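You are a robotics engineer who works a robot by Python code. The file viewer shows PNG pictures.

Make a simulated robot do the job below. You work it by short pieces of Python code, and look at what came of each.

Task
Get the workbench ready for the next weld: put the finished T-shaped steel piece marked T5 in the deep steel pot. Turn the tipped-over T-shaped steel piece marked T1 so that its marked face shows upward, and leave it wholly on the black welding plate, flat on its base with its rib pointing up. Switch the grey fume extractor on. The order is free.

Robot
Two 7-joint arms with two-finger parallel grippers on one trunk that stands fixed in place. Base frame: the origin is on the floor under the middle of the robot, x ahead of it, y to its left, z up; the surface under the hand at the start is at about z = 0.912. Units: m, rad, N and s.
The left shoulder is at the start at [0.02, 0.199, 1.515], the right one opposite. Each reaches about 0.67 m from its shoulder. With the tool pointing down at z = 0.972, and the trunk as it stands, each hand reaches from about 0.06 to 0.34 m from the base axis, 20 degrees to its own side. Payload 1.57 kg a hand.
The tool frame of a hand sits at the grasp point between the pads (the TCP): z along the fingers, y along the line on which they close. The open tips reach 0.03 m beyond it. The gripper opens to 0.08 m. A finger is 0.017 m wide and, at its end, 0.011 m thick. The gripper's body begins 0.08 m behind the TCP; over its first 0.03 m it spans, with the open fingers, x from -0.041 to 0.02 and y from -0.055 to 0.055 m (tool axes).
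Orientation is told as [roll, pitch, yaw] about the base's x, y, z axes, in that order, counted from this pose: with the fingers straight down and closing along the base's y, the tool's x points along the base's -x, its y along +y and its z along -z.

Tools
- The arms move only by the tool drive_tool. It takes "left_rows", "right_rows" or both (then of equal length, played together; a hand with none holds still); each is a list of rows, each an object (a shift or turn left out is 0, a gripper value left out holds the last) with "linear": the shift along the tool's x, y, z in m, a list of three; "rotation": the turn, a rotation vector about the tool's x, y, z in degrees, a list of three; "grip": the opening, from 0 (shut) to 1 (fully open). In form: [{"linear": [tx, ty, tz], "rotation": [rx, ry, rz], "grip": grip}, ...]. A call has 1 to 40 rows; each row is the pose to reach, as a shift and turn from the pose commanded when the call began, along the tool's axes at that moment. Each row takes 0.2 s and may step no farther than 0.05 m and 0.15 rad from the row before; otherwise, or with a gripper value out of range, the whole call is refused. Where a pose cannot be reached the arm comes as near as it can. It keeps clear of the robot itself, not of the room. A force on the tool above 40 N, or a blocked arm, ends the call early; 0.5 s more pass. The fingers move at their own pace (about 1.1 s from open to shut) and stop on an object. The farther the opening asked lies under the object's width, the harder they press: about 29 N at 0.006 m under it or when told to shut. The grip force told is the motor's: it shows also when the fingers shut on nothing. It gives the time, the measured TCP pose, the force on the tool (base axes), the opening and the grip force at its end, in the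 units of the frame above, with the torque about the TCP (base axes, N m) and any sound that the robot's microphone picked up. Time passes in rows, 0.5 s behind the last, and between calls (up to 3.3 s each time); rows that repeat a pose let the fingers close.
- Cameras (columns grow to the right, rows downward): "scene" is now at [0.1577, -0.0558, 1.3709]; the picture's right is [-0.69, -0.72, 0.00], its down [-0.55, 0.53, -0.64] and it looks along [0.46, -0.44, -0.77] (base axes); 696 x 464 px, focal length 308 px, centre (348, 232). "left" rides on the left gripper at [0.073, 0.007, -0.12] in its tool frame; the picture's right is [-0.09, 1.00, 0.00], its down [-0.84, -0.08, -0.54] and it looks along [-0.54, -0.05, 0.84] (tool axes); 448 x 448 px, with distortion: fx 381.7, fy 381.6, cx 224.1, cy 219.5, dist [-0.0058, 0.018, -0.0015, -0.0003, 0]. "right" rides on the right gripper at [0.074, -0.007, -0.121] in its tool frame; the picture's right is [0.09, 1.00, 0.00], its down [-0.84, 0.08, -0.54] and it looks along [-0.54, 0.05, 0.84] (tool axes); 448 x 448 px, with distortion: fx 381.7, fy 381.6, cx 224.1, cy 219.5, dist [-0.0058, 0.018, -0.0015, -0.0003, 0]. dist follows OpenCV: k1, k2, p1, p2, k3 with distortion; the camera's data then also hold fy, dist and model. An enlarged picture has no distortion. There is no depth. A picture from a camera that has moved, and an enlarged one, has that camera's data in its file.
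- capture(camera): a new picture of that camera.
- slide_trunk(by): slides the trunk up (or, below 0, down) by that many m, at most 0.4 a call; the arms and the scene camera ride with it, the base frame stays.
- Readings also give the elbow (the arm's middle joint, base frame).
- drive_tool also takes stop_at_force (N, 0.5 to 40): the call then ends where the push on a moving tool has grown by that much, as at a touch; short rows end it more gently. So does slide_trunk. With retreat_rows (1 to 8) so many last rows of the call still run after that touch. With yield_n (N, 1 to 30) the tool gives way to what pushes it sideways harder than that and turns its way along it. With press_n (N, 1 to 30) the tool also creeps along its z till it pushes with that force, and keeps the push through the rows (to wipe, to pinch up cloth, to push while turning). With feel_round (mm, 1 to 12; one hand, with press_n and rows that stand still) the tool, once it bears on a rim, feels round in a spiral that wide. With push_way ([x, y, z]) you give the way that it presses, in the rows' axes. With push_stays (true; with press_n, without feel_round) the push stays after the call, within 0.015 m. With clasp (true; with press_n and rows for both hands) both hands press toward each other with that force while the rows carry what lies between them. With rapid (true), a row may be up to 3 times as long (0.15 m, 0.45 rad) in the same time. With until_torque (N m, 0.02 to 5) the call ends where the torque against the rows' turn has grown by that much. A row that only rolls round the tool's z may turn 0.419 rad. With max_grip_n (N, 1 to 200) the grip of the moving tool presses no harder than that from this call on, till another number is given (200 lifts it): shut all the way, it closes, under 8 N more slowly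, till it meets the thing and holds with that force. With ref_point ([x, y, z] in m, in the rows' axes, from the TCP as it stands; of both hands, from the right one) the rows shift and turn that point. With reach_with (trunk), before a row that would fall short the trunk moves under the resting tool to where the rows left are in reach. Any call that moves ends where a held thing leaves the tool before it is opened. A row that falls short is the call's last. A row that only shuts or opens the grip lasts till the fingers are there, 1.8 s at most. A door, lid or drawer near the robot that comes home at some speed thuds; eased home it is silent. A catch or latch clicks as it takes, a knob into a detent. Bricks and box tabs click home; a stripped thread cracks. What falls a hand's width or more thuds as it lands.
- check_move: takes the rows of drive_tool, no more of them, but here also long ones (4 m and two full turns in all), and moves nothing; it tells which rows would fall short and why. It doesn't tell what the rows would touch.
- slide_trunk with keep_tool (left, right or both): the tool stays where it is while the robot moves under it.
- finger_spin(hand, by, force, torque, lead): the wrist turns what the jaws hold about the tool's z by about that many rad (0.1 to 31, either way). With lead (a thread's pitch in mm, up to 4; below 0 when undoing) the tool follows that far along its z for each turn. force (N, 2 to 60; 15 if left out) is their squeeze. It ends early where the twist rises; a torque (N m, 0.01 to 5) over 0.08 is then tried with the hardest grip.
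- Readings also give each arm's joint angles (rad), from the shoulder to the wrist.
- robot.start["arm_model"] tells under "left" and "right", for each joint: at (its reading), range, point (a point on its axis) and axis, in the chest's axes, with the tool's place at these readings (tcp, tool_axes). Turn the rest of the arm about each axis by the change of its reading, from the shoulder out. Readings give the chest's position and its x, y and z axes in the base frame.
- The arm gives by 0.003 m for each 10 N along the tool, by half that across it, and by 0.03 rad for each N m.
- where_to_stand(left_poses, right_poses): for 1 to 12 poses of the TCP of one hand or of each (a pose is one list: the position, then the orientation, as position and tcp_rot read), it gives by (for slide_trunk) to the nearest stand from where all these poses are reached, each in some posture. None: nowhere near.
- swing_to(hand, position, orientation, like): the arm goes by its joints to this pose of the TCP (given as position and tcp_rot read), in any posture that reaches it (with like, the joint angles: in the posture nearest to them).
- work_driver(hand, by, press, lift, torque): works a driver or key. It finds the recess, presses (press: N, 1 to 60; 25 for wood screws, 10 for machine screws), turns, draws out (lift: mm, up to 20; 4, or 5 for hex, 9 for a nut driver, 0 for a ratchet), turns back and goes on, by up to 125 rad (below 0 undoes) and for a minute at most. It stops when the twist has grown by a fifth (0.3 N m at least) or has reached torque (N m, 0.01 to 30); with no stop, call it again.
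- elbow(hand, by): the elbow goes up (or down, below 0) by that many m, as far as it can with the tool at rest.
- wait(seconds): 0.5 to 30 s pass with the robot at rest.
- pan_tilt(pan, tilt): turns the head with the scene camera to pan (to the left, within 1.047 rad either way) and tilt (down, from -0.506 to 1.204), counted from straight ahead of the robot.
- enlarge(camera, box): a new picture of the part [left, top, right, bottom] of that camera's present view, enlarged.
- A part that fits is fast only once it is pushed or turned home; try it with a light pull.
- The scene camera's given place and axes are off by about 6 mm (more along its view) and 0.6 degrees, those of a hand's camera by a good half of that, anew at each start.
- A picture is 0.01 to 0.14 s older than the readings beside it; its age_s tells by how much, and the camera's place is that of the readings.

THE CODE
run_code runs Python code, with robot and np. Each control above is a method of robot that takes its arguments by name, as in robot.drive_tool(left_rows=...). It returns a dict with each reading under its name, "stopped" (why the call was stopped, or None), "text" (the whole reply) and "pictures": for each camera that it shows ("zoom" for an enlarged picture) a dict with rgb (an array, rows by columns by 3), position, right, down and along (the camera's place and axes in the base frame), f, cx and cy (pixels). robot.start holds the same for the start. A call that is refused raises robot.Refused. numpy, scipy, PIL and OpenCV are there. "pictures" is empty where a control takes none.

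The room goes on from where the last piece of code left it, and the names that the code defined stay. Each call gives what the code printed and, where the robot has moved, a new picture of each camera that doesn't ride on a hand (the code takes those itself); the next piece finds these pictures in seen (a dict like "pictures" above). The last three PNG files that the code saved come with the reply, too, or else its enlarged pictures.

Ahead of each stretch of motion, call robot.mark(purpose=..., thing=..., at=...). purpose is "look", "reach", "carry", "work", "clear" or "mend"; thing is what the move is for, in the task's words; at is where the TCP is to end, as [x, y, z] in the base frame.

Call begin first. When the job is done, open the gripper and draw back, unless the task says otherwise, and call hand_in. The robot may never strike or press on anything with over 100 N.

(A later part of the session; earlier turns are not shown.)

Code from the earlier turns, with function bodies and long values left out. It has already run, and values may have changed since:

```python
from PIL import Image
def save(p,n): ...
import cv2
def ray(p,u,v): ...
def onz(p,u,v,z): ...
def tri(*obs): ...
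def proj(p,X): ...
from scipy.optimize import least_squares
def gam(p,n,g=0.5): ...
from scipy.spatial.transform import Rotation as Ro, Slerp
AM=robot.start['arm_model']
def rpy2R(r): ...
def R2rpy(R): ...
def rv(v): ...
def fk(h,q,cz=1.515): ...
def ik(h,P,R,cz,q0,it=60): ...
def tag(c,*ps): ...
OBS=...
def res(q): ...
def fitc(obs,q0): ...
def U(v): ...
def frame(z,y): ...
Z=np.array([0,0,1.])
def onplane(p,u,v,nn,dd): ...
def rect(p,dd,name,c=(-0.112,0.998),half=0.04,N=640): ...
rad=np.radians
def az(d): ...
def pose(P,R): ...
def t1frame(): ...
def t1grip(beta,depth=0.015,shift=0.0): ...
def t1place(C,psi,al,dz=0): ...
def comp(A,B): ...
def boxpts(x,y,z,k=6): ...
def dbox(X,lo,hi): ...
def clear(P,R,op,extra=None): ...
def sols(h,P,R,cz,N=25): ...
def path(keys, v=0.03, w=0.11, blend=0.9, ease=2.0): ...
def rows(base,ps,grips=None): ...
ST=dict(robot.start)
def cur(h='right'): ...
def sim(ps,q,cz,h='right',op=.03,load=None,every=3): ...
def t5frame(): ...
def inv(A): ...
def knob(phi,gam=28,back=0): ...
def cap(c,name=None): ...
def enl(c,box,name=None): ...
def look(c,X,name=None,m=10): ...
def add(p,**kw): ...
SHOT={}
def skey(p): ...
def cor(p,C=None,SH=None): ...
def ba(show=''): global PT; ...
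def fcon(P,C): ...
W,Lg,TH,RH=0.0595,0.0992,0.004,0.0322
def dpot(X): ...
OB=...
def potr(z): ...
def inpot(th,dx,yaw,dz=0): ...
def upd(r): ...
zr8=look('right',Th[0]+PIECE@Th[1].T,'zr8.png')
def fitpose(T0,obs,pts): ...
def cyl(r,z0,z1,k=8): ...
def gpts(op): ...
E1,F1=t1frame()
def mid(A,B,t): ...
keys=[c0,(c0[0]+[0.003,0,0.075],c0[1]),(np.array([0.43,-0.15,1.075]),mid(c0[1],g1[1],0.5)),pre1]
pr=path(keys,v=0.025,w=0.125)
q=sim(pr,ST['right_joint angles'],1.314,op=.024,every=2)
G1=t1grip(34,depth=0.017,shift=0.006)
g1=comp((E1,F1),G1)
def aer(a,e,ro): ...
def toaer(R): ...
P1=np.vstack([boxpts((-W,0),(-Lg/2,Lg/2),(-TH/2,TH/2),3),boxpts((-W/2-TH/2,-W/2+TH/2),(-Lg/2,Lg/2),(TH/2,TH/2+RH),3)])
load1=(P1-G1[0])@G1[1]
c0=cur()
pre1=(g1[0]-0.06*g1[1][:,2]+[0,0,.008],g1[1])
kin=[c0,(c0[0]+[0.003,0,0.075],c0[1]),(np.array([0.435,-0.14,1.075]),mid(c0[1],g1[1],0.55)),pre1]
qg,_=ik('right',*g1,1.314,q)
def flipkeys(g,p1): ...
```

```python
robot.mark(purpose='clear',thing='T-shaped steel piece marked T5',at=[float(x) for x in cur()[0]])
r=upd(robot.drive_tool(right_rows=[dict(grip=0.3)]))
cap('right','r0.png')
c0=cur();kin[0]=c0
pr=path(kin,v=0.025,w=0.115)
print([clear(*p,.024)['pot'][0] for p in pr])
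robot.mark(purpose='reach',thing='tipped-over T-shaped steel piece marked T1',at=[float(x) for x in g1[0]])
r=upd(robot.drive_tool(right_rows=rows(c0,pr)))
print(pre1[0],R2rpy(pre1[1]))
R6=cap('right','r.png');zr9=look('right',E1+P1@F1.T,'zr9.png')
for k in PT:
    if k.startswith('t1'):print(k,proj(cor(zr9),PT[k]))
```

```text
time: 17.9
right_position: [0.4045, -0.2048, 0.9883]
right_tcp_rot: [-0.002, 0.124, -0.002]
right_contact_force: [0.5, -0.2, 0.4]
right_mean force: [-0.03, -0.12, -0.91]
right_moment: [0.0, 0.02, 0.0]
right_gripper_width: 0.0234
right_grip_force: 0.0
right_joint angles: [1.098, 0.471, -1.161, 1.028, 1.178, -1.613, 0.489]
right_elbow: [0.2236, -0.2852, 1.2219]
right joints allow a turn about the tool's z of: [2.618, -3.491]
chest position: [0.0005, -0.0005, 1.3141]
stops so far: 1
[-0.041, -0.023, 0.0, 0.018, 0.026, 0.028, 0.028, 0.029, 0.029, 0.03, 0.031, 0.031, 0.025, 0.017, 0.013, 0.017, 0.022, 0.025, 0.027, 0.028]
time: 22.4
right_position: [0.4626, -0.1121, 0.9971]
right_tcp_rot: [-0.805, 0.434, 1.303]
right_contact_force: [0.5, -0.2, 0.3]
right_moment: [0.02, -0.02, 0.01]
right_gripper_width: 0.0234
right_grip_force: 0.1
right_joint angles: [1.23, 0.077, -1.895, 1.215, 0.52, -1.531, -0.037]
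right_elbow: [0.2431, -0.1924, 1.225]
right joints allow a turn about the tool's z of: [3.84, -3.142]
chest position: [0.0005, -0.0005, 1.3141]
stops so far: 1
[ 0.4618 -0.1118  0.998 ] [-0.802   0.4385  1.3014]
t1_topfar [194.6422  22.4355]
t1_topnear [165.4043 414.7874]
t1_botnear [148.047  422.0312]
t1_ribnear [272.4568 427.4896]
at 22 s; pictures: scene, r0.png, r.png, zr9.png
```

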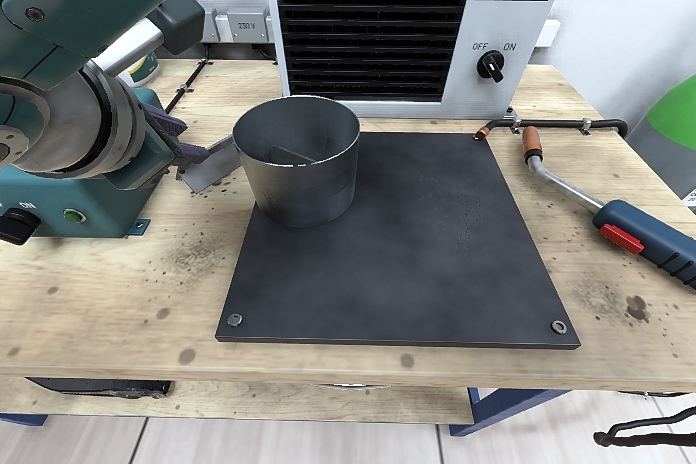

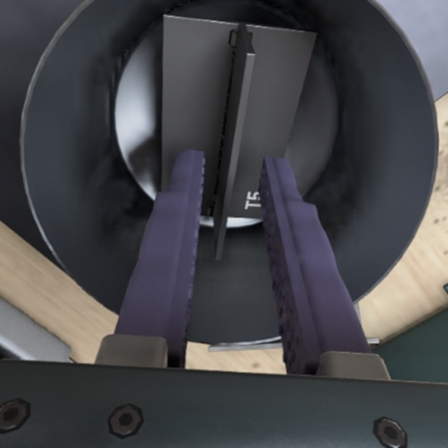

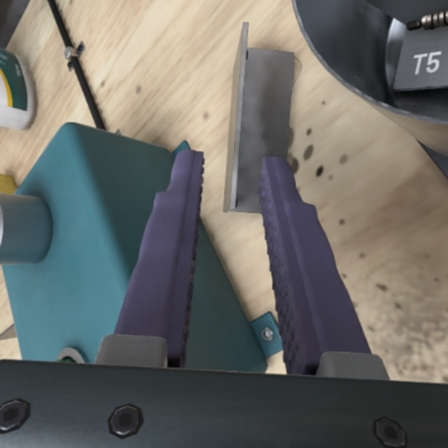

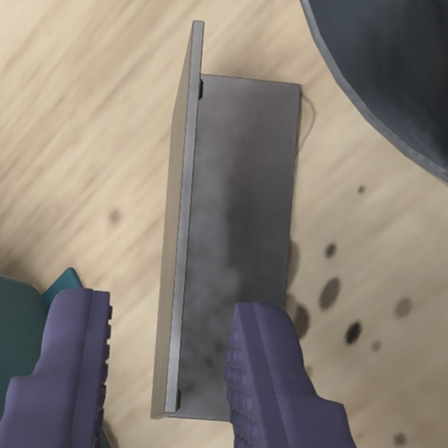

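```python
add(zr9,t1_topfar=(198.5,21),t1_topnear=(170,412),t1_botnear=(151,418))
ba(('t1',));E1,F1=t1frame();g1=comp((E1,F1),G1);print(g1[0],clear(*g1,.024),SHOT[skey(zr9)])
c0=cur();pr=path([c0,(g1[0]-0.028*g1[1][:,2],g1[1]),g1],v=0.009)
rr=rows(c0,pr);c=robot.check_move(right_rows=rr)['text'];print(len(rr),c)
if c.startswith('every'):
    r=upd(robot.drive_tool(right_rows=rr,stop_at_force=4))
    print(g1[0],R2rpy(g1[1]))
    R7=cap('right','r.png');look('scene',E1+P1@F1.T,'s1.png',m=50)
```

```text
{'scene': array([-0.0019,  0.0043, -0.0076, -0.0031,  0.003 , -0.0076]), 'left': array([-0.0002, -0.0014,  0.0011,  0.0004,  0.0006,  0.    ]), 'right': array([-0.0036, -0.0005,  0.0023, -0.0029,  0.0008,  0.0031])} cost 15.89619527466646
t1_topfar [ 0.5135 -0.206   0.9458] [0.0012 0.0008 0.0014] [0.4, 0.6, 0.3]
t1_topnear [ 0.4993 -0.1083  0.9458] [0.0011 0.0008 0.0013] [0.8, 0.1, 0.7, 0.5, 0.6, 1.1, 0.5]
t1_botnear [ 0.5385 -0.1023  0.9024] [0.0014 0.0008 0.0016] [0.6, 0.5, 0.1, 1.1, 0.9]
t1_ribnear [ 0.4935 -0.109   0.9021] [0.0012 0.0008 0.0015] [0.2, 0.5, 0.8, 0.4, 1.2]
[ 0.4989 -0.141   0.9518] {'pot': (0.011, 'body'), 'box': (0.016, 'body'), 'ext': (0.146, 'tip'), 'tab': (0.002, 'tip')} [-0.0002 -0.0001 -0.     -0.0003  0.0001 -0.0002]
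10 every row is in reach
time: 25.7
right_position: [0.497, -0.1417, 0.9497]
right_tcp_rot: [-0.801, 0.439, 1.305]
right_contact_force: [0.3, 0.1, -1.0]
right_moment: [0.01, 0.02, 0.0]
right_gripper_width: 0.0234
right_grip_force: 0.1
right_joint angles: [1.112, -0.017, -1.909, 0.759, 0.487, -1.218, -0.15]
right_elbow: [0.228, -0.1712, 1.201]
right joints allow a turn about the tool's z of: [3.491, -2.967]
chest position: [0.0005, -0.0005, 1.3141]
stops so far: 1
[ 0.4989 -0.141   0.9518] [-0.802   0.4385  1.3021]
at 26 s; pictures: scene, r.png, s1.png
```

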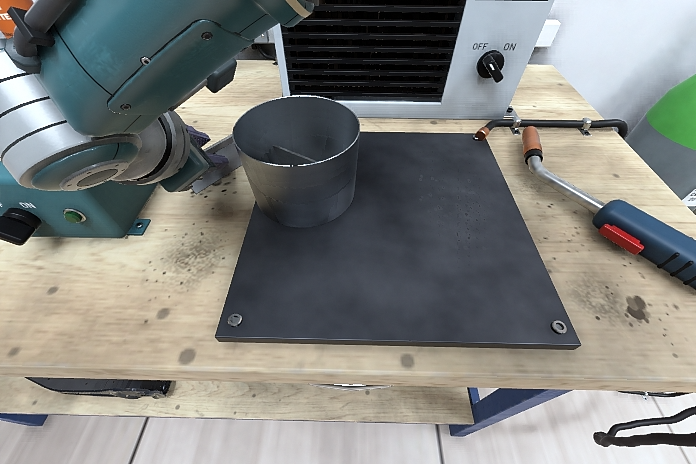

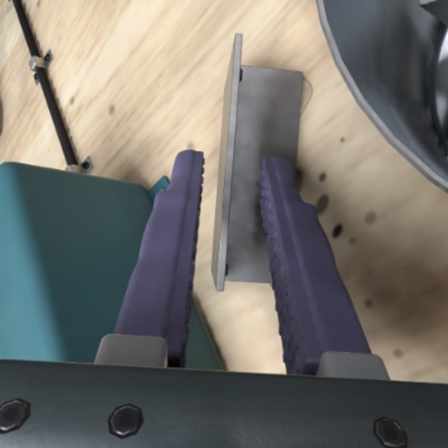

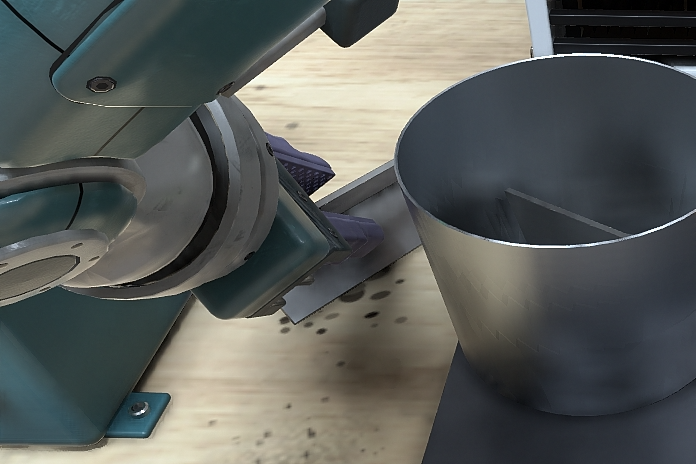

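```python
c0=cur();d=c0[1].T@(g1[0]-c0[0]);print(d)
sh=[0,float(d[1]),0]
r=upd(robot.drive_tool(right_rows=[dict(linear=sh,grip=0.2),dict(linear=sh,grip=0)]))
R8=cap('right','r.png');zr10=look('right',E1+P1@F1.T,'zr10.png')
for k in PT:
    if k.startswith('t1'):print(k,proj(cor(zr10),PT[k]))
def fromwrist(Wp,R): return np.array(Wp)+0.21*R[:,2],R
def flipkeys(g,p1):
    A=toaer(g[1])
    return [g,(g[0]+[-0.008,-0.012,0.075],g[1]),(np.array([0.485,-0.175,1.095]),aer(-30,36,A[2]-4)),(np.array([0.43,-0.255,1.11]),aer(-5,28,30)),(np.array([0.345,-0.30,1.11]),aer(15,22,-10)),(np.array([0.265,-0.315,1.07]),aer(26,22,-45)),(p1[0]+[0,0,0.025],p1[1])]
p1=comp(t1place((0.27,-0.305),175,30),G1)
pf=path(flipkeys(cur(),p1),v=.024,w=.11);print(len(pf),robot.check_move(right_rows=rows(cur(),pf[:39]+[p1]))['text'])
sim(pf+[p1],ST['right_joint angles'],1.314,op=.004,load=load1,every=2)
```

```text
[-0.0002 -0.0028 -0.0005]
time: 26.6
right_position: [0.4995, -0.1403, 0.9528]
right_tcp_rot: [-0.801, 0.44, 1.304]
right_contact_force: [0.4, 0.0, -0.5]
right_moment: [-0.01, -0.07, 0.03]
right_gripper_width: 0.0026
right_grip_force: 28.7
right_joint angles: [1.114, -0.024, -1.906, 0.745, 0.489, -1.215, -0.159]
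right_elbow: [0.2295, -0.1706, 1.2021]
right joints allow a turn about the tool's z of: [3.491, -2.967]
chest position: [0.0005, -0.0005, 1.3141]
stops so far: 1
t1_topfar [195.6927  18.6178]
t1_topnear [164.4613 430.2541]
t1_botnear [147.8025 399.8333]
t1_ribnear [271.8463 420.5862]
35 every row is in reach
0 [ 0.499 -0.141  0.959] 0.0001 [ 1.13  0.   -1.9   0.81  0.49 -1.25 -0.15] 0.4 {'pot': (0.01, 'body'), 'box': (0.008, 'load'), 'ext': (0.102, 'load'), 'tab': (-0.006, 'load')}
2 [ 0.495 -0.148  0.999] 0.0 [ 1.25  0.14 -1.88  1.11  0.52 -1.4  -0.14] 0.54 {'pot': (0.008, 'body'), 'box': (0.016, 'load'), 'ext': (0.096, 'load'), 'tab': (0.034, 'load')}
4 [ 0.49  -0.158  1.044] 0.0 [ 1.37  0.27 -1.86  1.38  0.55 -1.5  -0.18] 0.51 {'pot': (0.038, 'load'), 'box': (0.027, 'load'), 'ext': (0.088, 'load'), 'tab': (0.079, 'load')}
6 [ 0.484 -0.174  1.084] 0.0 [ 1.48  0.43 -1.88  1.64  0.54 -1.53 -0.26] 0.48 {'pot': (0.044, 'load'), 'box': (0.057, 'load'), 'ext': (0.077, 'load'), 'tab': (0.117, 'load')}
8 [ 0.471 -0.195  1.099] 0.0 [ 1.55  0.6  -1.97  1.87  0.45 -1.48 -0.35] 0.53 {'pot': (0.038, 'load'), 'box': (0.087, 'load'), 'ext': (0.066, 'load'), 'tab': (0.128, 'load')}
10 [ 0.455 -0.219  1.103] 0.0 [ 1.61  0.78 -2.08  2.05  0.29 -1.38 -0.47] 0.46 {'pot': (0.039, 'load'), 'box': (0.117, 'load'), 'ext': (0.059, 'load'), 'tab': (0.129, 'load')}
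12 [ 0.439 -0.242  1.107] 0.0 [ 1.68  0.98 -2.2   2.18  0.12 -1.22 -0.62] 0.33 {'pot': (0.036, 'load'), 'box': (0.15, 'load'), 'ext': (0.054, 'load'), 'tab': (0.129, 'load')}
14 [ 0.421 -0.259  1.11 ] 0.0 [ 1.74  1.17 -2.31  2.25 -0.06 -1.05 -0.8 ] 0.25 {'pot': (0.035, 'load'), 'box': (0.173, 'load'), 'ext': (0.053, 'load'), 'tab': (0.128, 'load')}
16 [ 0.401 -0.27   1.11 ] 0.0 [ 1.78  1.34 -2.41  2.3  -0.23 -0.91 -0.98] 0.16 {'pot': (0.032, 'load'), 'box': (0.185, 'load'), 'ext': (0.06, 'load'), 'tab': (0.125, 'load')}
18 [ 0.381 -0.281  1.11 ] 0.0 [ 1.82  1.53 -2.47  2.32 -0.37 -0.71 -1.2 ] 0.1 {'pot': (0.031, 'load'), 'box': (0.198, 'load'), 'ext': (0.071, 'load'), 'tab': (0.124, 'load')}
20 [ 0.36  -0.292  1.11 ] 0.0 [ 1.82  1.74 -2.44  2.31 -0.44 -0.46 -1.46] 0.13 {'pot': (0.039, 'load'), 'box': (0.212, 'load'), 'ext': (0.084, 'load'), 'tab': (0.124, 'load')}
22 [ 0.339 -0.301  1.106] 0.0 [ 1.78  1.88 -2.4   2.28 -0.58 -0.23 -1.6 ] 0.17 {'pot': (0.055, 'load'), 'box': (0.225, 'load'), 'ext': (0.101, 'load'), 'tab': (0.121, 'load')}
24 [ 0.315 -0.306  1.095] 0.0 [ 1.88  2.06 -2.48  2.24 -0.8  -0.02 -1.7 ] 0.09 {'pot': (0.054, 'load'), 'box': (0.237, 'load'), 'ext': (0.124, 'load'), 'tab': (0.113, 'load')}
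26 [ 0.29  -0.31   1.083] 0.0 [ 2.    2.26 -2.51  2.19 -0.95  0.25 -1.88] 0.06 {'pot': (0.055, 'load'), 'box': (0.251, 'load'), 'ext': (0.135, 'load'), 'tab': (0.106, 'load')}
28 [ 0.268 -0.314  1.066] 0.0 [ 2.09  2.42 -2.5   2.11 -0.99  0.49 -2.15] 0.06 {'pot': (0.038, 'load'), 'box': (0.264, 'load'), 'ext': (0.143, 'load'), 'tab': (0.096, 'load')}
30 [ 0.256 -0.317  1.032] 0.0 [ 2.21  2.51 -2.56  1.96 -1.02  0.67 -2.47] 0.0 {'pot': (0.021, 'load'), 'box': (0.27, 'load'), 'ext': (0.147, 'load'), 'tab': (0.07, 'load')}
32 [ 0.246 -0.319  0.992] 0.0136 [ 2.32  2.57 -2.57  1.8  -1.08  0.86 -2.72] 0.0 {'pot': (0.031, 'load'), 'box': (0.279, 'load'), 'ext': (0.15, 'load'), 'tab': (0.04, 'load')}
34 [ 0.241 -0.32   0.972] 0.0229 [ 2.36  2.57 -2.57  1.72 -1.1   0.94 -2.86] 0.0 {'pot': (0.037, 'load'), 'box': (0.284, 'load'), 'ext': (0.151, 'load'), 'tab': (0.025, 'load')}
35 [ 0.241 -0.32   0.947] 0.0397 [ 2.43  2.57 -2.57  1.61 -1.12  1.02 -2.89] 0.0 {'pot': (0.037, 'load'), 'box': (0.284, 'load'), 'ext': (0.151, 'load'), 'tab': (-0.0, 'load')}
at 27 s; pictures: scene, r.png, zr10.png
```

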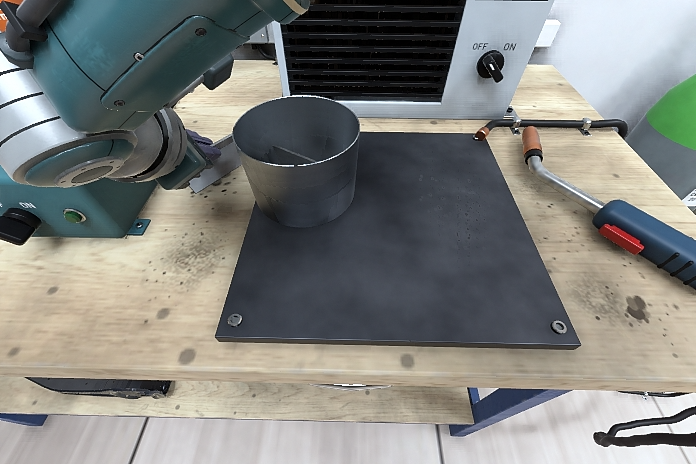

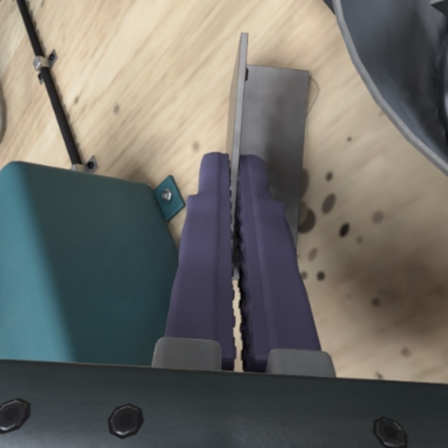

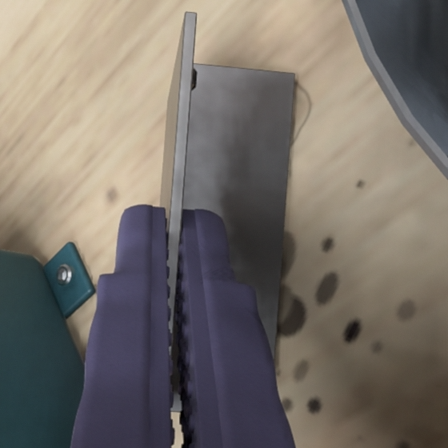

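```python
def sim2(ps,q,cz=1.314,h='right',avoid=True):
    rg=np.array(AM[h]['range']);q=np.array(q);out=[]
    for P,R in ps:
        q,e=ik(h,P,R,cz,q)
        if avoid:
            p,Rq,pts,axs=fk(h,q,cz);J=np.vstack([np.cross(axs,p-pts).T,0.25*axs.T]);nv=np.linalg.svd(J)[2][-1]
            g=np.maximum(0,0.35-(q-rg[:,0]))-np.maximum(0,0.35-(rg[:,1]-q));q,e=ik(h,P,R,cz,q+nv*(nv@g))
        out.append(np.r_[q,e,np.minimum(q-rg[:,0],rg[:,1]-q).min(),fk(h,q,cz)[2][3]])
    return np.array(out)
np.set_printoptions(linewidth=160)
g=cur();A=toaer(g[1]);lift=(g[0]+[-0.005,-0.002,0.075],g[1])
V={}
for psi,C in[(160,(0.285,-0.315)),(175,(0.27,-0.305))]:
    p1=comp(t1place(C,psi,30),G1);B=toaer(p1[1])
    V[psi,'a']=[g,lift,(np.array([0.485,-0.17,1.095]),aer(-32,32,A[2]-2)),(np.array([0.43,-0.255,1.11]),aer(-12,15,30)),(np.array([0.345,-0.31,1.105]),aer(3,10,0)),(np.array([0.27,-0.325,1.05]),aer(B[0]-6,15,-40)),(p1[0]+[0,0,0.025],p1[1])]
    V[psi,'b']=[g,lift,(np.array([0.485,-0.17,1.095]),aer(-32,32,A[2]-2)),(np.array([0.41,-0.27,1.10]),aer(-12,25,50)),(np.array([0.30,-0.34,1.05]),aer(3,22,30)),(np.array([0.265,-0.33,1.01]),aer(B[0]-6,22,-20)),(p1[0]+[0,0,0.025],p1[1])]
for k,ks in V.items():
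    pf=path(ks,v=.024,w=.11);print(k,len(pf),robot.check_move(right_rows=rows(cur(),pf[:40]))['text'])
    cl=[clear(*p,.004,load1) for p in pf];print({o:min(c[o] for c in cl[5:]) for o in OB})
    for av in(False,True):
        o=sim2(pf,ST['right_joint angles'],avoid=av);print(av,o[:,8].min(),np.abs(np.diff(o[:,:7],axis=0)).max(),o[-1].round(2))
```

```text
(160, 'a') 34 every row is in reach
{'pot': (0.028, 'load'), 'box': (0.034, 'load'), 'ext': (0.049, 'load'), 'tab': (0.025, 'load')}
False 0.0 0.1462187870418324 [ 1.11  1.44 -2.57  1.86 -1.56 -0.99 -1.64  0.    0.    0.05 -0.43  1.27]
True 0.2261839343272265 0.14525418366846266 [ 0.81  1.48 -2.22  1.86 -1.6  -0.93 -1.64  0.    0.35  0.04 -0.44  1.27]
(160, 'b') 37 every row is in reach
{'pot': (0.008, 'load'), 'box': (0.035, 'load'), 'ext': (0.055, 'load'), 'tab': (0.022, 'load')}
False 0.0 0.1818867076075794 [ 1.11  1.44 -2.57  1.86 -1.56 -0.99 -1.64  0.    0.    0.05 -0.43  1.27]
True 0.18005631211379036 0.18682270424949576 [ 0.8   1.48 -2.22  1.86 -1.6  -0.93 -1.64  0.    0.35  0.04 -0.44  1.27]
(175, 'a') 35 every row is in reach
{'pot': (0.02, 'load'), 'box': (0.034, 'load'), 'ext': (0.049, 'load'), 'tab': (0.025, 'load')}
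False 0.0 0.1509561456274402 [ 1.16  1.47 -2.57  1.69 -2.01 -0.93 -1.34  0.    0.    0.05 -0.44  1.28]
True 0.22590636081816573 0.14618830047192277 [ 0.85  1.5  -2.22  1.69 -2.05 -0.89 -1.32  0.    0.34  0.04 -0.44  1.28]
(175, 'b') 38 every row is in reach
{'pot': (0.011, 'load'), 'box': (0.036, 'load'), 'ext': (0.055, 'load'), 'tab': (0.022, 'load')}
False 0.0 0.19232893891195657 [ 1.16  1.47 -2.57  1.69 -2.01 -0.93 -1.34  0.    0.    0.05 -0.44  1.28]
True 0.1806556206372143 0.19479694795051639 [ 0.84  1.5  -2.22  1.69 -2.06 -0.89 -1.32  0.    0.35  0.04 -0.44  1.28]
at 27 s; pictures: scene
```

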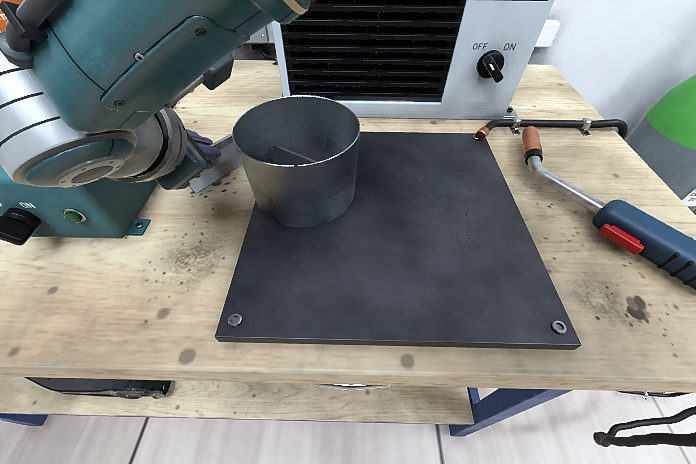

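```python
C1=(0.275,-0.31);PSI=163
p1=comp(t1place(C1,PSI,28),G1);B=toaer(p1[1])
ks=[g,lift,(np.array([0.485,-0.17,1.095]),aer(-32,32,A[2]-2)),(np.array([0.43,-0.255,1.11]),aer(-12,15,30)),(np.array([0.345,-0.31,1.105]),aer(3,10,0)),(np.array([0.27,-0.325,1.05]),aer(B[0]-6,15,-40)),(p1[0]+[0,0,0.028],p1[1])]
pf=path(ks,v=.022,w=.10);rr=rows(cur(),pf);c=robot.check_move(right_rows=rr)['text'];print(len(rr),c,clear(*p1,.004))
cl=[clear(*p,.004,load1) for p in pf];print({o:min(c_[o] for c_ in cl) for o in OB})
if c.startswith('every'):
    robot.mark(purpose='carry',thing='T-shaped steel piece marked T1 onto the black welding plate',at=[float(x) for x in p1[0]])
    r=upd(robot.drive_tool(right_rows=rr));print(ks[-1][0],R2rpy(p1[1]))
    R9=cap('right','r.png');Hh=comp(cur(),inv(G1));zr11=look('right',Hh[0]+P1@Hh[1].T,'zr11.png');s11=look('scene',Hh[0]+P1@Hh[1].T,'s11.png',m=20)
```

```text
37 every row is in reach {'pot': (0.09, 'tip'), 'box': (0.338, 'tip'), 'ext': (0.185, 'body'), 'tab': (-0.001, 'body')}
{'pot': (0.011, 'body'), 'box': (0.007, 'load'), 'ext': (0.049, 'load'), 'tab': (-0.006, 'load')}
time: 34.4
right_position: [0.2417, -0.3167, 0.9745]
right_tcp_rot: [1.149, 0.268, -1.339]
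right_contact_force: [0.1, 0.5, -2.4]
right_moment: [0.01, 0.07, 0.02]
right_gripper_width: 0.0023
right_grip_force: 29.1
right_joint angles: [0.686, 1.48, -2.136, 1.845, -1.679, -0.976, -1.635]
right_elbow: [0.0376, -0.4345, 1.271]
right joints allow a turn about the tool's z of: [4.538, -1.222]
chest position: [0.0004, -0.0004, 1.3141]
stops so far: 1
[ 0.2425 -0.3179  0.9734] [ 1.1556  0.2656 -1.3304]
at 34 s; pictures: scene, r.png, zr11.png, s11.png
```

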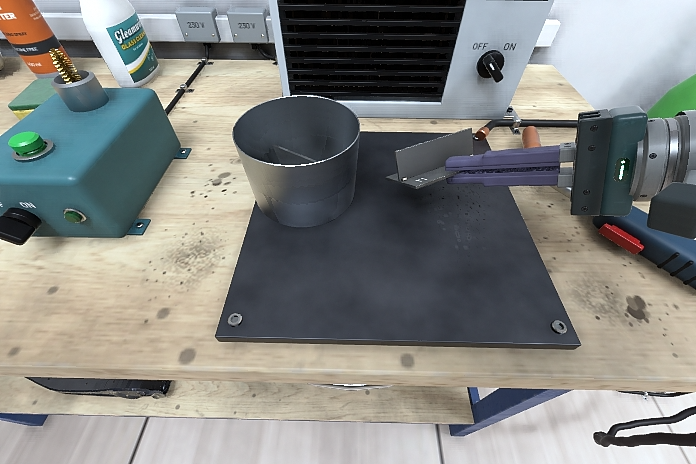

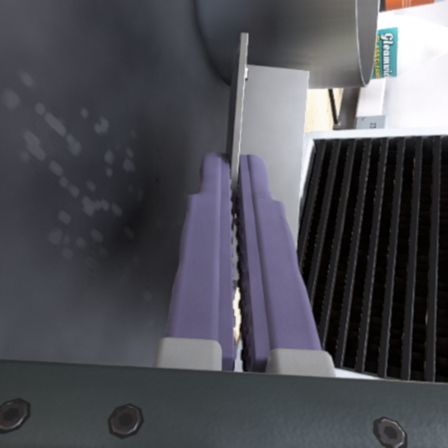

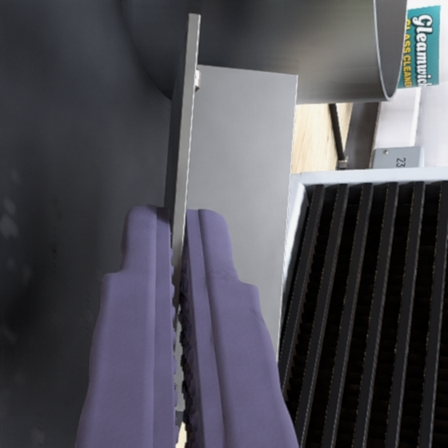

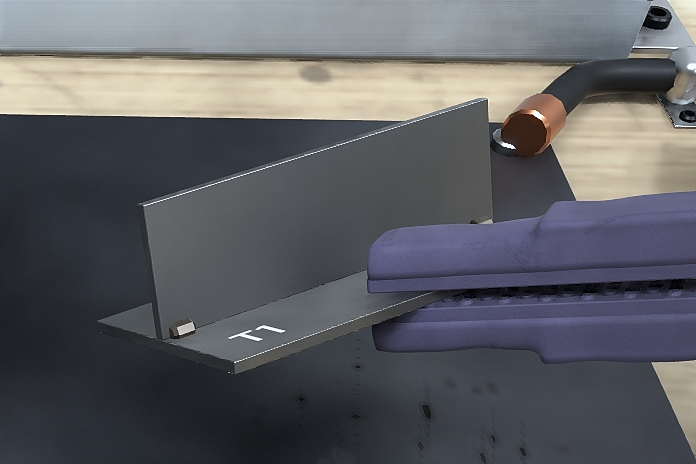

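```python
CN1=dict(e_far=(0,-Lg/2,TH/2),e_far_m=(0,-Lg/2,0),o_far=(-W,-Lg/2,TH/2),r_far=(-W/2+TH/2,-Lg/2,TH/2+RH),r_near=(-W/2+TH/2,Lg/2,TH/2+RH))
H2=fitpose(Hh,[(s11,'e_far',(235,362)),(s11,'o_far',(97,321)),(s11,'r_far',(144,206)),(s11,'r_near',(488,98)),(zr11,'e_far_m',(195,14)),(zr11,'r_far',(298,75))],CN1)
print(H2);G1h=comp(inv(H2),cur());print(G1h,G1[0])
print('corners',[(H2[0]+H2[1]@[x,y,-TH/2]) for x in(-W,0) for y in(-Lg/2,Lg/2)])
sg=enl('scene',[540,95,696,245],'sg.png');Pc,Rc=cur()
im=sg['rgb'].copy()
for X in boxpts((-.02,.02),(-.055,.055),(-.11,-.08),2):
    u,v=proj(cor(sg),Pc+Rc@X);cv2.circle(im,(int(u),int(v)),3,(255,0,0) if X[0]>0 else (255,255,0),-1)
Image.fromarray(im).save('sg.png')
Sx=cap('scene')
for uv in[(581,112),(571,213),(646,114),(628,214)]: print(Rc.T@(onplane(Sx,*uv,Rc[:,0],Pc@Rc[:,0]+.02)-Pc))
print(Rc[2])
```

```text
[ 0.0043  0.0137  0.      0.0019  0.0011 -0.0011] [-0.9 -1.6  1.   0.9  0.8 -1.8 -0.5 -0.  -2.5 -0.5  0.  -1. ]
(array([ 0.2553, -0.3014,  0.9696]), array([[-0.8328, -0.2989,  0.466 ],
       [ 0.2615, -0.9543, -0.1449],
       [ 0.488 ,  0.0012,  0.8729]]))
(array([0.0097, 0.0186, 0.0002]), array([[ 0.5591,  0.0144, -0.829 ],
       [-0.8291, -0.    , -0.5592],
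       [-0.0081,  0.9999,  0.0119]])) [0.0079 0.017  0.    ]
corners [array([ 0.3187, -0.2694,  0.9388]), array([ 0.2891, -0.364 ,  0.9389]), array([ 0.2692, -0.2538,  0.9678]), array([ 0.2395, -0.3485,  0.9679])]
[ 0.02    0.0475 -0.0801]
[ 0.02   -0.0369 -0.0802]
[ 0.02    0.0407 -0.1173]
[ 0.02   -0.0365 -0.1175]
[ 0.2648  0.8798 -0.3948]
at 34 s; pictures: sg.png
```

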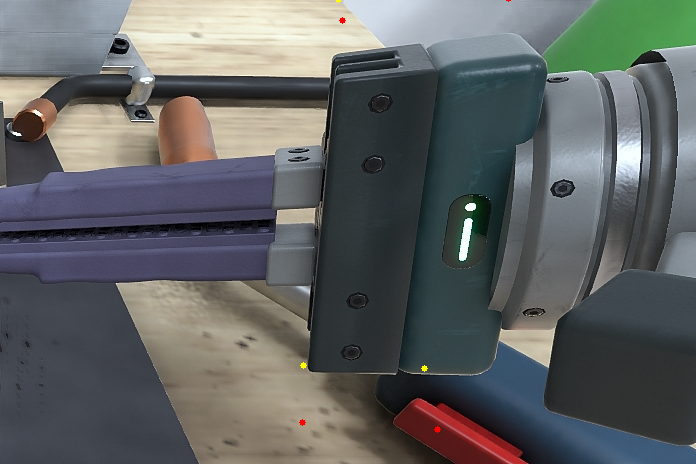

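```python
c0=cur();pr=[(c0[0]+np.array([0,0,-d]),c0[1]) for d in(0.005,0.01,0.015,0.02,0.023,0.0255,0.0275,0.029,0.0305,0.032)]
r=upd(robot.drive_tool(right_rows=rows(c0,pr),stop_at_force=2))
Pc,Rc=cur();Hn=comp(cur(),inv(G1h));print('corners',[(Hn[0]+Hn[1]@[x,y,-TH/2]) for x in(-W,0) for y in(-Lg/2,Lg/2)]);print('tip',Pc+Rc@[-.0085,-.0125,.029])
s12=look('scene',Hn[0]+P1@Hn[1].T,'s11.png',m=25)
```

```text
time: 36.7
right_position: [0.242, -0.318, 0.9477]
right_tcp_rot: [1.147, 0.268, -1.339]
right_contact_force: [0.3, 0.1, -2.2]
right_moment: [0.0, 0.13, 0.0]
right_gripper_width: 0.0023
right_grip_force: 29.1
right_joint angles: [0.63, 1.353, -2.142, 1.703, -1.646, -1.049, -1.606]
right_elbow: [0.051, -0.4271, 1.2472]
right joints allow a turn about the tool's z of: [4.538, -1.396]
chest position: [0.0004, -0.0004, 1.3141]
stops so far: 1
stopped in row 9 (right hand): the force on the tool changed by as much as was asked; the commanded pose now lies on the row's line, as far along as the tool got
corners [array([ 0.3189, -0.2706,  0.9118]), array([ 0.2893, -0.3653,  0.912 ]), array([ 0.2694, -0.2551,  0.9409]), array([ 0.2398, -0.3498,  0.9411])]
tip [ 0.2632 -0.3151  0.923 ]
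at 37 s; pictures: scene, s11.png
```

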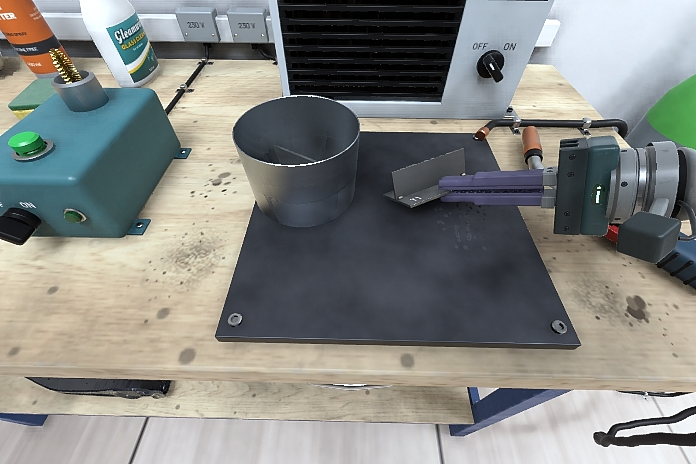

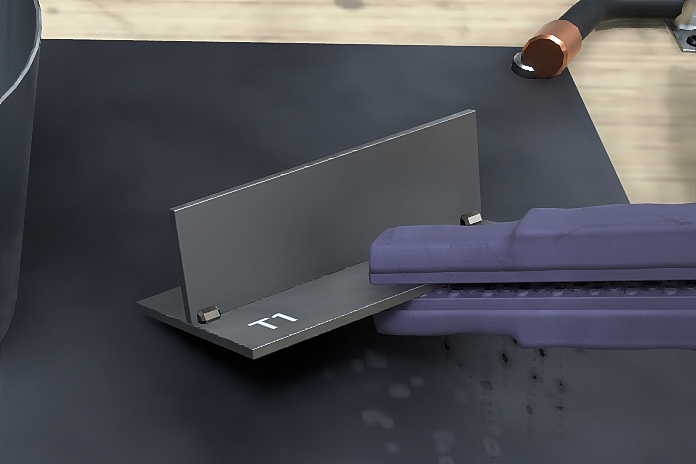

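```python
c0=cur();h=az(PSI)
ds=[0,0,0,0.002,0.005,0.009,0.013,0.017,0.022,0.028,0.034]
gr=[0.1,0.18,0.25]+[0.25]*8
pr=[(c0[0]+h*d,c0[1]) for d in ds];rr=rows(c0,pr,gr)[2:]
c=robot.check_move(right_rows=rr)['text'];print(c)
if c.startswith('every'):
    robot.mark(purpose='clear',thing='T-shaped steel piece marked T1',at=[float(x) for x in pr[-1][0]])
    r=upd(robot.drive_tool(right_rows=rr))
    s13=look('scene',Hn[0]+P1@Hn[1].T,'s11.png',m=30);cap('right','r.png')
    sk2=enl('scene',[455,35,530,90]);gam(sk2,'sk.png')
    for k in('mk_top','mk_bot','onO','offO'):print(k,proj(cor(sk2),PT[k]))
```

```text
every row is in reach
time: 39.4
right_position: [0.2087, -0.3081, 0.9466]
right_tcp_rot: [1.156, 0.263, -1.337]
right_contact_force: [0.3, -0.6, -0.9]
right_moment: [0.0, 0.01, 0.0]
right_gripper_width: 0.0191
right_grip_force: 0.1
right_joint angles: [0.538, 1.349, -2.169, 1.749, -1.642, -1.162, -1.689]
right_elbow: [0.0459, -0.4282, 1.2456]
right joints allow a turn about the tool's z of: [4.712, -1.222]
chest position: [0.0005, -0.0005, 1.3142]
stops so far: 1
mk_top [330.6441 244.95  ]
mk_bot [360.4408 294.7977]
onO [469.2954 100.5148]
offO [200.6865 100.051 ]
at 39 s; pictures: scene, s11.png, r.png, sk.png
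```

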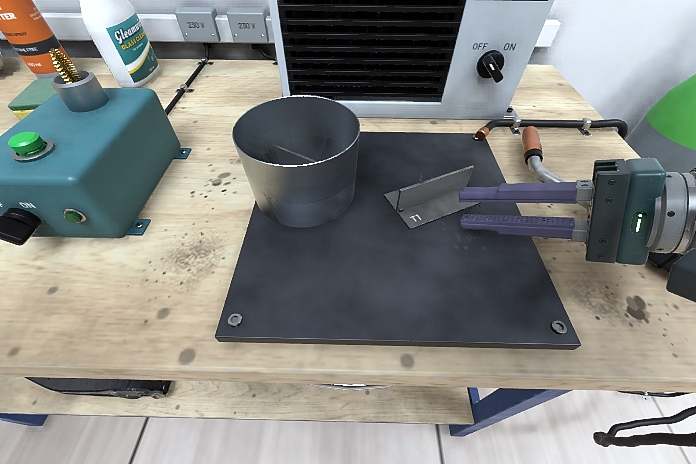

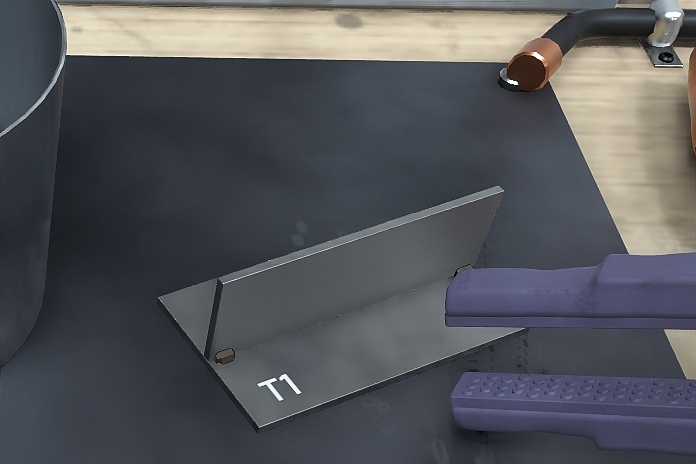

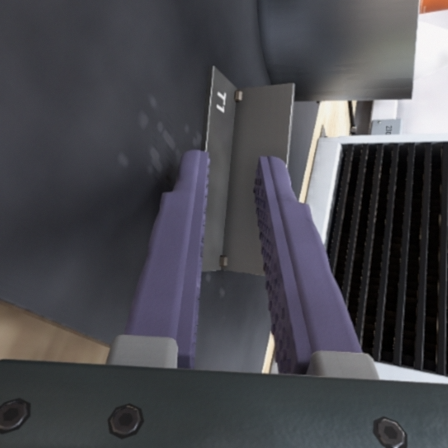

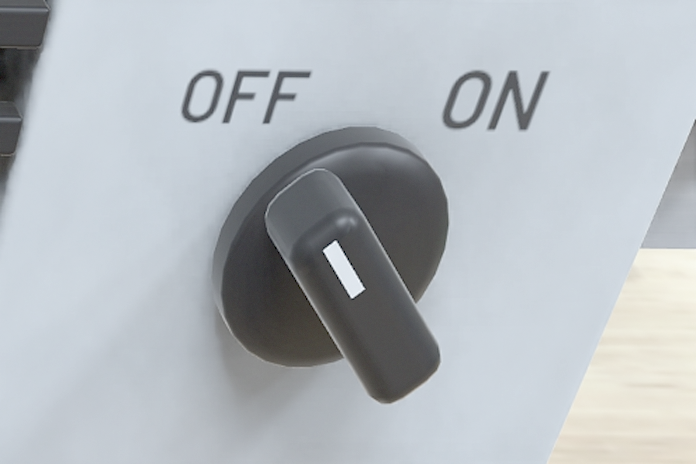

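```python
add(sk2,mk_top=(329,245),mk_bot=(358,295),onO=(466,99),offO=(202,97));ba(('mk','on','of','dB','gB'))
fa=U((PT['gBR']-PT['dBR'])*[1,1,0]);n=np.array([fa[1],-fa[0],0]);print(n,[(k,round(PT[k]@n,4),round(PT[k]@fa,4),round(PT[k][2],4)) for k in('gBR','dBR','offO','onO','mk_top','mk_bot')])
dF=PT['onO']@n;dM=PT['mk_top']@n
def circ(pts,dd):
    X=np.array([onplane(sk2,u,v,n,dd) for u,v in pts]);Y=np.c_[X@fa,X[:,2]]
    o=least_squares(lambda q:np.linalg.norm(Y-q[:2],axis=1)-q[2],[-.11,.99,.017]);return o.x,o.fun
print(circ([(212,265),(222,225),(250,182),(290,147),(355,127),(400,137)],dF-.001))
print(circ([(449,210),(437,262),(305,367),(255,355),(340,143)],dF-.008))
Xe=[onplane(sk2,u,v,n,dM+.002) for u,v in[(416,392),(318,222)]];print([(x@fa,x[2]) for x in Xe],(Xe[0]+Xe[1])@fa/2,(Xe[0]+Xe[1])[2]/2)
cc=circ([(212,265),(222,225),(250,182),(290,147),(355,127),(400,137)],dF-.001)[0]
KC=(dM+0.008)*n+cc[0]*fa+Z*cc[1]
def knob(phi,gam=22,back=0):
    u=Z*np.cos(rad(phi))-fa*np.sin(rad(phi));z=n*np.cos(rad(gam))-u*np.sin(rad(gam));R=frame(z,np.cross(n,u))
    return KC-z*(0.022+back),R
print(toaer(cur()[1]),toaer(knob(-45)[1]),toaer(knob(45)[1]))
OB['t1']=lambda X:np.linalg.norm(np.maximum(np.c_[np.abs((X-[.275,-.31,0])@az(PSI))-.03,np.abs((X-[.275,-.31,0])@az(PSI+90))-.05,X[:,2]-.949],0),axis=1)
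for gm in(12,22):
    c0=cur();prek=knob(-45,gm,0.045)
    ks=[c0,(c0[0]+[0.005,-0.005,0.05],mid(c0[1],prek[1],0.08)),prek];pr=path(ks,v=.022,w=.115)
    full=pr+[knob(-45,gm)]+[knob(p,gm) for p in range(-35,56,10)]
    print(gm,len(pr),robot.check_move(right_rows=rows(c0,full))['text'])
    cl=[clear(*p,.03) for p in full];print({o:min(c_[o] for c_ in cl[2:]) for o in OB})
    print(sim2(full,ST['right_joint angles'])[::3].round(2))
```

```text
{'scene': array([-0.0018,  0.0045, -0.0075, -0.0031,  0.0031, -0.0077]), 'left': array([-0.0003, -0.0014,  0.0011,  0.0005,  0.0007, -0.    ]), 'right': array([-0.0036, -0.0004,  0.0023, -0.0029,  0.0008,  0.0031])} cost 17.257767068584663
mk_top [ 0.3365 -0.4895  1.0012] [0.0008 0.0008 0.0011] [0.6, 1.0, 0.2, 0.4]
mk_bot [ 0.3311 -0.4946  0.9938] [0.0008 0.0008 0.0011] [0.5, 0.8, 0.8, 0.3]
offO [ 0.3694 -0.4993  1.0117] [0.0008 0.0009 0.0011] [1.2, 0.5, 0.7]
onO [ 0.3387 -0.5296  1.0121] [0.0008 0.0009 0.0012] [0.8, 0.4, 0.2, 1.2]
dBR [ 0.3176 -0.5504  1.065 ] [0.0009 0.0011 0.0014] [0.4, 0.6]
gBR [ 0.3892 -0.4814  0.9267] [0.001  0.0012 0.0013] [0.7, 1.5, 0.4]
[ 0.6939 -0.7201  0.    ] [('gBR', np.float64(0.6167), np.float64(-0.0537), np.float64(0.9267)), ('dBR', np.float64(0.6167), np.float64(-0.1532), np.float64(1.065)), ('offO', np.float64(0.6159), np.float64(-0.0805), np.float64(1.0117)), ('onO', np.float64(0.6164), np.float64(-0.1236), np.float64(1.0121)), ('mk_top', np.float64(0.586), np.float64(-0.0974), np.float64(1.0012)), ('mk_bot', np.float64(0.5859), np.float64(-0.1048), np.float64(0.9938))]
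(array([-0.1076,  0.9903,  0.0176]), array([ 0.    ,  0.    , -0.0001,  0.0001, -0.    ,  0.    ]))
(array([-0.1073,  0.9906,  0.018 ]), array([ 0.0002, -0.0003,  0.0002, -0.0002,  0.    ]))
[(np.float64(-0.12075198684029681), np.float64(0.9777949859833528)), (np.float64(-0.09525177187013283), np.float64(1.0037693499577753))] -0.10800187935521485 0.9907821679705641
[ 19.9264  22.9014 -73.607 ] [-62.008   15.3602 -47.1638] [-30.1198  15.3602  47.1638]
12 17 every row is in reach
{'pot': (0.089, 'cam'), 'box': (0.314, 'cam'), 'ext': (0.01, 'tip'), 'tab': (0.021, 'body'), 't1': (0.0, 'body')}
[[ 0.54  1.37 -2.17  1.78 -1.64 -1.17 -1.7   0.    0.4   0.04 -0.43  1.25]
 [ 0.56  1.48 -2.15  1.98 -1.53 -1.23 -1.76  0.    0.42  0.03 -0.44  1.27]
 [ 0.53  1.38 -2.11  1.97 -1.28 -1.47 -1.72  0.    0.46  0.04 -0.43  1.25]
 [ 0.53  1.27 -2.01  1.95 -0.99 -1.64 -1.65  0.    0.37  0.06 -0.42  1.23]
 [ 0.54  1.17 -1.85  1.89 -0.7  -1.74 -1.57  0.    0.27  0.07 -0.41  1.21]
 [ 0.56  1.09 -1.67  1.78 -0.45 -1.78 -1.52  0.    0.23  0.09 -0.4   1.2 ]
 [ 0.58  1.12 -1.6   1.62 -0.42 -1.55 -1.33  0.    0.46  0.09 -0.4   1.21]
 [ 0.5   1.2  -1.53  1.68 -0.5  -1.43 -0.8   0.    0.57  0.07 -0.41  1.22]
 [ 0.41  1.25 -1.49  1.66 -0.64 -1.35 -0.2   0.    0.66  0.06 -0.42  1.22]
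 [ 0.33  1.22 -1.46  1.56 -0.8  -1.34  0.42  0.    0.67  0.06 -0.41  1.21]]
22 18 every row is in reach
{'pot': (0.086, 'body'), 'box': (0.3, 'cam'), 'ext': (0.009, 'tip'), 'tab': (0.03, 'body'), 't1': (0.01, 'body')}
[[ 0.54  1.37 -2.17  1.78 -1.64 -1.17 -1.7   0.    0.4   0.04 -0.43  1.25]
 [ 0.56  1.49 -2.14  2.01 -1.51 -1.22 -1.78  0.    0.42  0.03 -0.44  1.27]
 [ 0.55  1.4  -2.1   2.04 -1.23 -1.43 -1.78  0.    0.46  0.04 -0.43  1.25]
 [ 0.57  1.31 -2.01  2.06 -0.92 -1.6  -1.74  0.    0.4   0.06 -0.42  1.24]
 [ 0.61  1.21 -1.85  2.02 -0.6  -1.73 -1.68  0.    0.28  0.08 -0.41  1.22]
 [ 0.65  1.12 -1.66  1.9  -0.29 -1.79 -1.64  0.    0.21  0.1  -0.4   1.21]
 [ 0.68  1.09 -1.58  1.64 -0.19 -1.6  -1.62  0.    0.4   0.1  -0.4   1.21]
 [ 0.6   1.27 -1.51  1.79 -0.25 -1.38 -1.12  0.    0.62  0.08 -0.42  1.24]
 [ 0.49  1.38 -1.49  1.8  -0.47 -1.18 -0.47  0.    0.71  0.05 -0.43  1.25]
 [ 0.38  1.38 -1.5   1.68 -0.8  -1.12  0.29  0.    0.83  0.05 -0.43  1.25]]
at 39 s; pictures: scene
```

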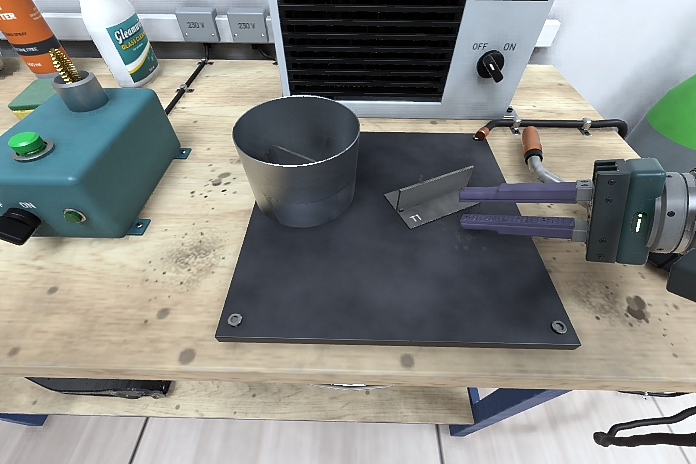

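```python
GM=25;KC=(dM+0.008)*n-0.1077*fa+Z*0.9906
c0=cur();prek=knob(-45,GM,0.04)
ks=[c0,(c0[0]+[0.003,-0.005,0.06],mid(c0[1],prek[1],0.08)),prek];pr=path(ks,v=.022,w=.11)
cl=[clear(*p,.03) for p in pr+[knob(-45,GM)]];print({o:min(c_[o] for c_ in cl[2:]) for o in OB})
rr=rows(c0,pr,[0.25]*3+[0.38]*(len(pr)-3));c=robot.check_move(right_rows=rr)['text'];print(c)
if c.startswith('every'):
    robot.mark(purpose='reach',thing='switch knob of the grey fume extractor',at=[float(x) for x in knob(-45,GM)[0]])
    r=upd(robot.drive_tool(right_rows=rr));print(prek[0],R2rpy(prek[1]))
    cap('right','r.png');zk3=look('right',[KC+s*.03*fa+t*.03*Z for s in(1,-1) for t in(1,-1)]);gam(zk3,'zk.png')
    for k in('mk_top','mk_bot','onO','offO'):print(k,proj(cor(zk3),PT[k]))
```

```text
{'pot': (0.084, 'back'), 'box': (0.297, 'cam'), 'ext': (0.009, 'tip'), 'tab': (0.039, 'body'), 't1': (0.014, 'body')}
every row is in reach
time: 43.5
right_position: [0.3104, -0.4502, 1.007]
right_tcp_rot: [1.164, 0.696, -2.955]
right_contact_force: [0.0, -0.4, -0.5]
right_moment: [0.02, 0.0, -0.03]
right_gripper_width: 0.0308
right_grip_force: 0.1
right_joint angles: [0.691, 1.084, -1.569, 1.819, -0.133, -1.773, -1.66]
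right_elbow: [0.1076, -0.3968, 1.2124]
right joints allow a turn about the tool's z of: [5.934, -1.745]
chest position: [0.0005, -0.0005, 1.3142]
stops so far: 1
[ 0.3089 -0.4491  1.0091] [ 1.1709  0.6956 -2.9578]
mk_top [234.0669 228.9569]
mk_bot [228.5264 266.3789]
onO [350.2162 174.4531]
offO [225.4107  40.8178]
at 44 s; pictures: scene, r.png, zk.png
```

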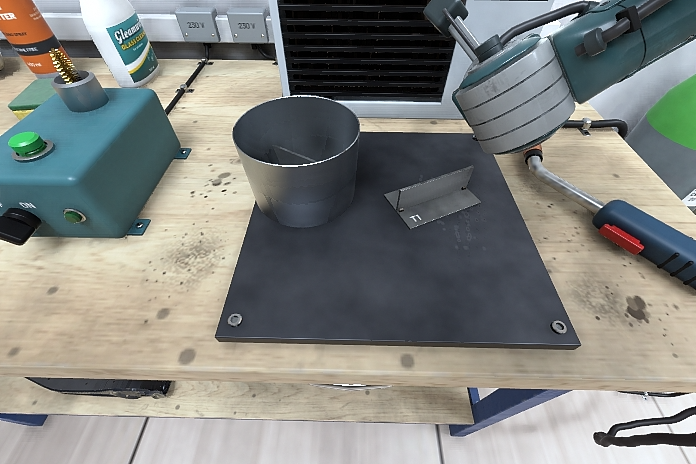

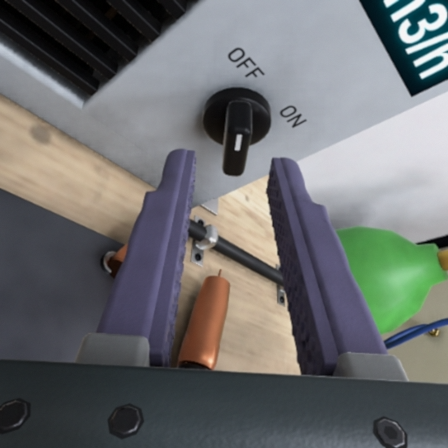

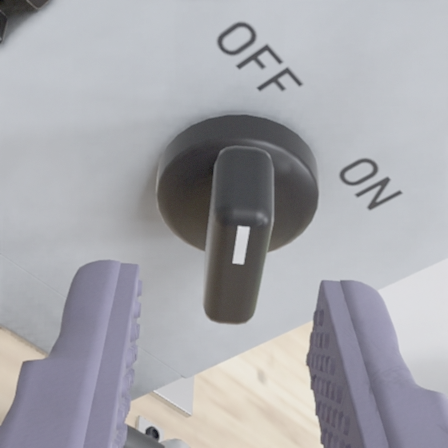

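```python
c0=cur();off=c0[1]@np.array([0.0004,0.0017,0]);KC0=KC.copy();KC=KC0+off
pr=path([c0,knob(-45,GM)],v=0.01)
rr=rows(c0,pr,[0.38]*(len(pr)-2)+[0.3,0.25]);rr.append(dict(rr[-1],grip=0.0))
r=upd(robot.drive_tool(right_rows=rr,max_grip_n=20));print(knob(-45,GM)[0],off)
cap('right','r.png')
```

```text
time: 45.6
right_position: [0.3264, -0.4836, 0.9991]
right_tcp_rot: [1.167, 0.692, -2.962]
right_contact_force: [1.1, 0.0, 0.2]
right_moment: [0.14, 0.04, 0.11]
right_gripper_width: 0.0118
right_grip_force: 15.2
right_joint angles: [0.703, 1.087, -1.553, 1.651, -0.117, -1.609, -1.667]
right_elbow: [0.1048, -0.399, 1.2081]
right joints allow a turn about the tool's z of: [5.934, -1.745]
chest position: [0.0005, -0.0005, 1.3142]
stops so far: 1
[ 0.3249 -0.4843  0.9986] [-0.0006 -0.0008  0.0015]
at 46 s; pictures: scene, r.png
```

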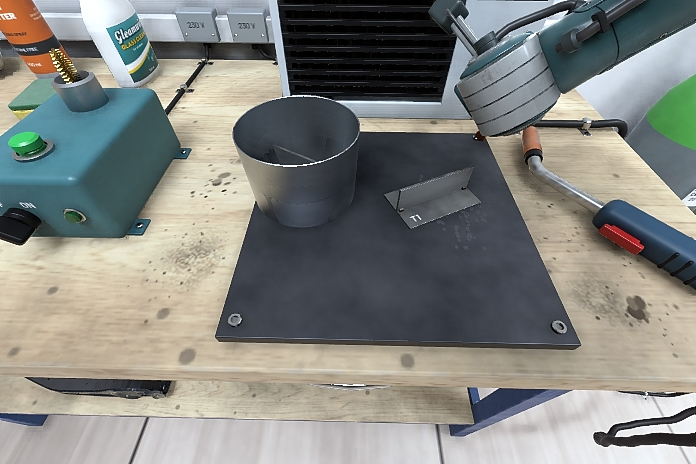

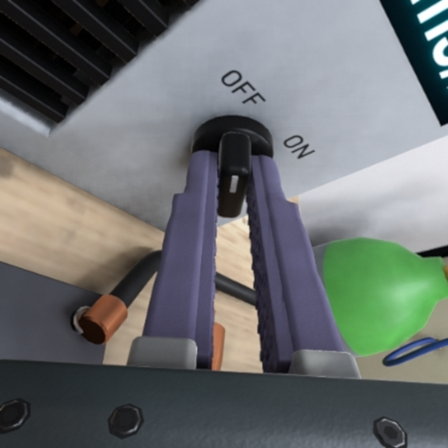

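```python
c0=cur();kt=c0[1].T@(KC-c0[0]);print(kt);kt[1]=0;K=c0[0]+c0[1]@kt
angs=[2,6,12,19,26,33,40,47,54,61,68,74,79,83,86,88.5,90]
pr=[(K+rv(n*rad(a))@(c0[0]-K),rv(n*rad(a))@c0[1]) for a in angs];rr=rows(c0,pr)
c=robot.check_move(right_rows=rr)['text'];print(c)
if c.startswith('every'):
    robot.mark(purpose='work',thing='switch knob of the grey fume extractor',at=[float(x) for x in pr[-1][0]])
    r=upd(robot.drive_tool(right_rows=rr,until_torque=0.7))
    print(np.degrees(Ro.from_matrix(cur()[1]@c0[1].T).as_rotvec()@n))
    cap('right','r.png')
```

```text
[-0.0014  0.0008  0.0222]
every row is in reach
time: 49.4
right_position: [0.3148, -0.4945, 0.9992]
right_tcp_rot: [-1.168, 0.7, 1.358]
right_contact_force: [-1.4, -4.6, -3.9]
right_moment: [-0.1, 0.0, 0.26]
right_gripper_width: 0.0118
right_grip_force: 17.1
right_joint angles: [0.351, 1.433, -1.48, 1.689, -0.838, -1.045, 0.328]
right_elbow: [0.0417, -0.434, 1.2595]
right joints allow a turn about the tool's z of: [2.618, -3.316]
chest position: [-0.0016, -0.001, 1.3164]
heard: click
stops so far: 1
89.79606174665474
at 50 s; pictures: scene, r.png
```

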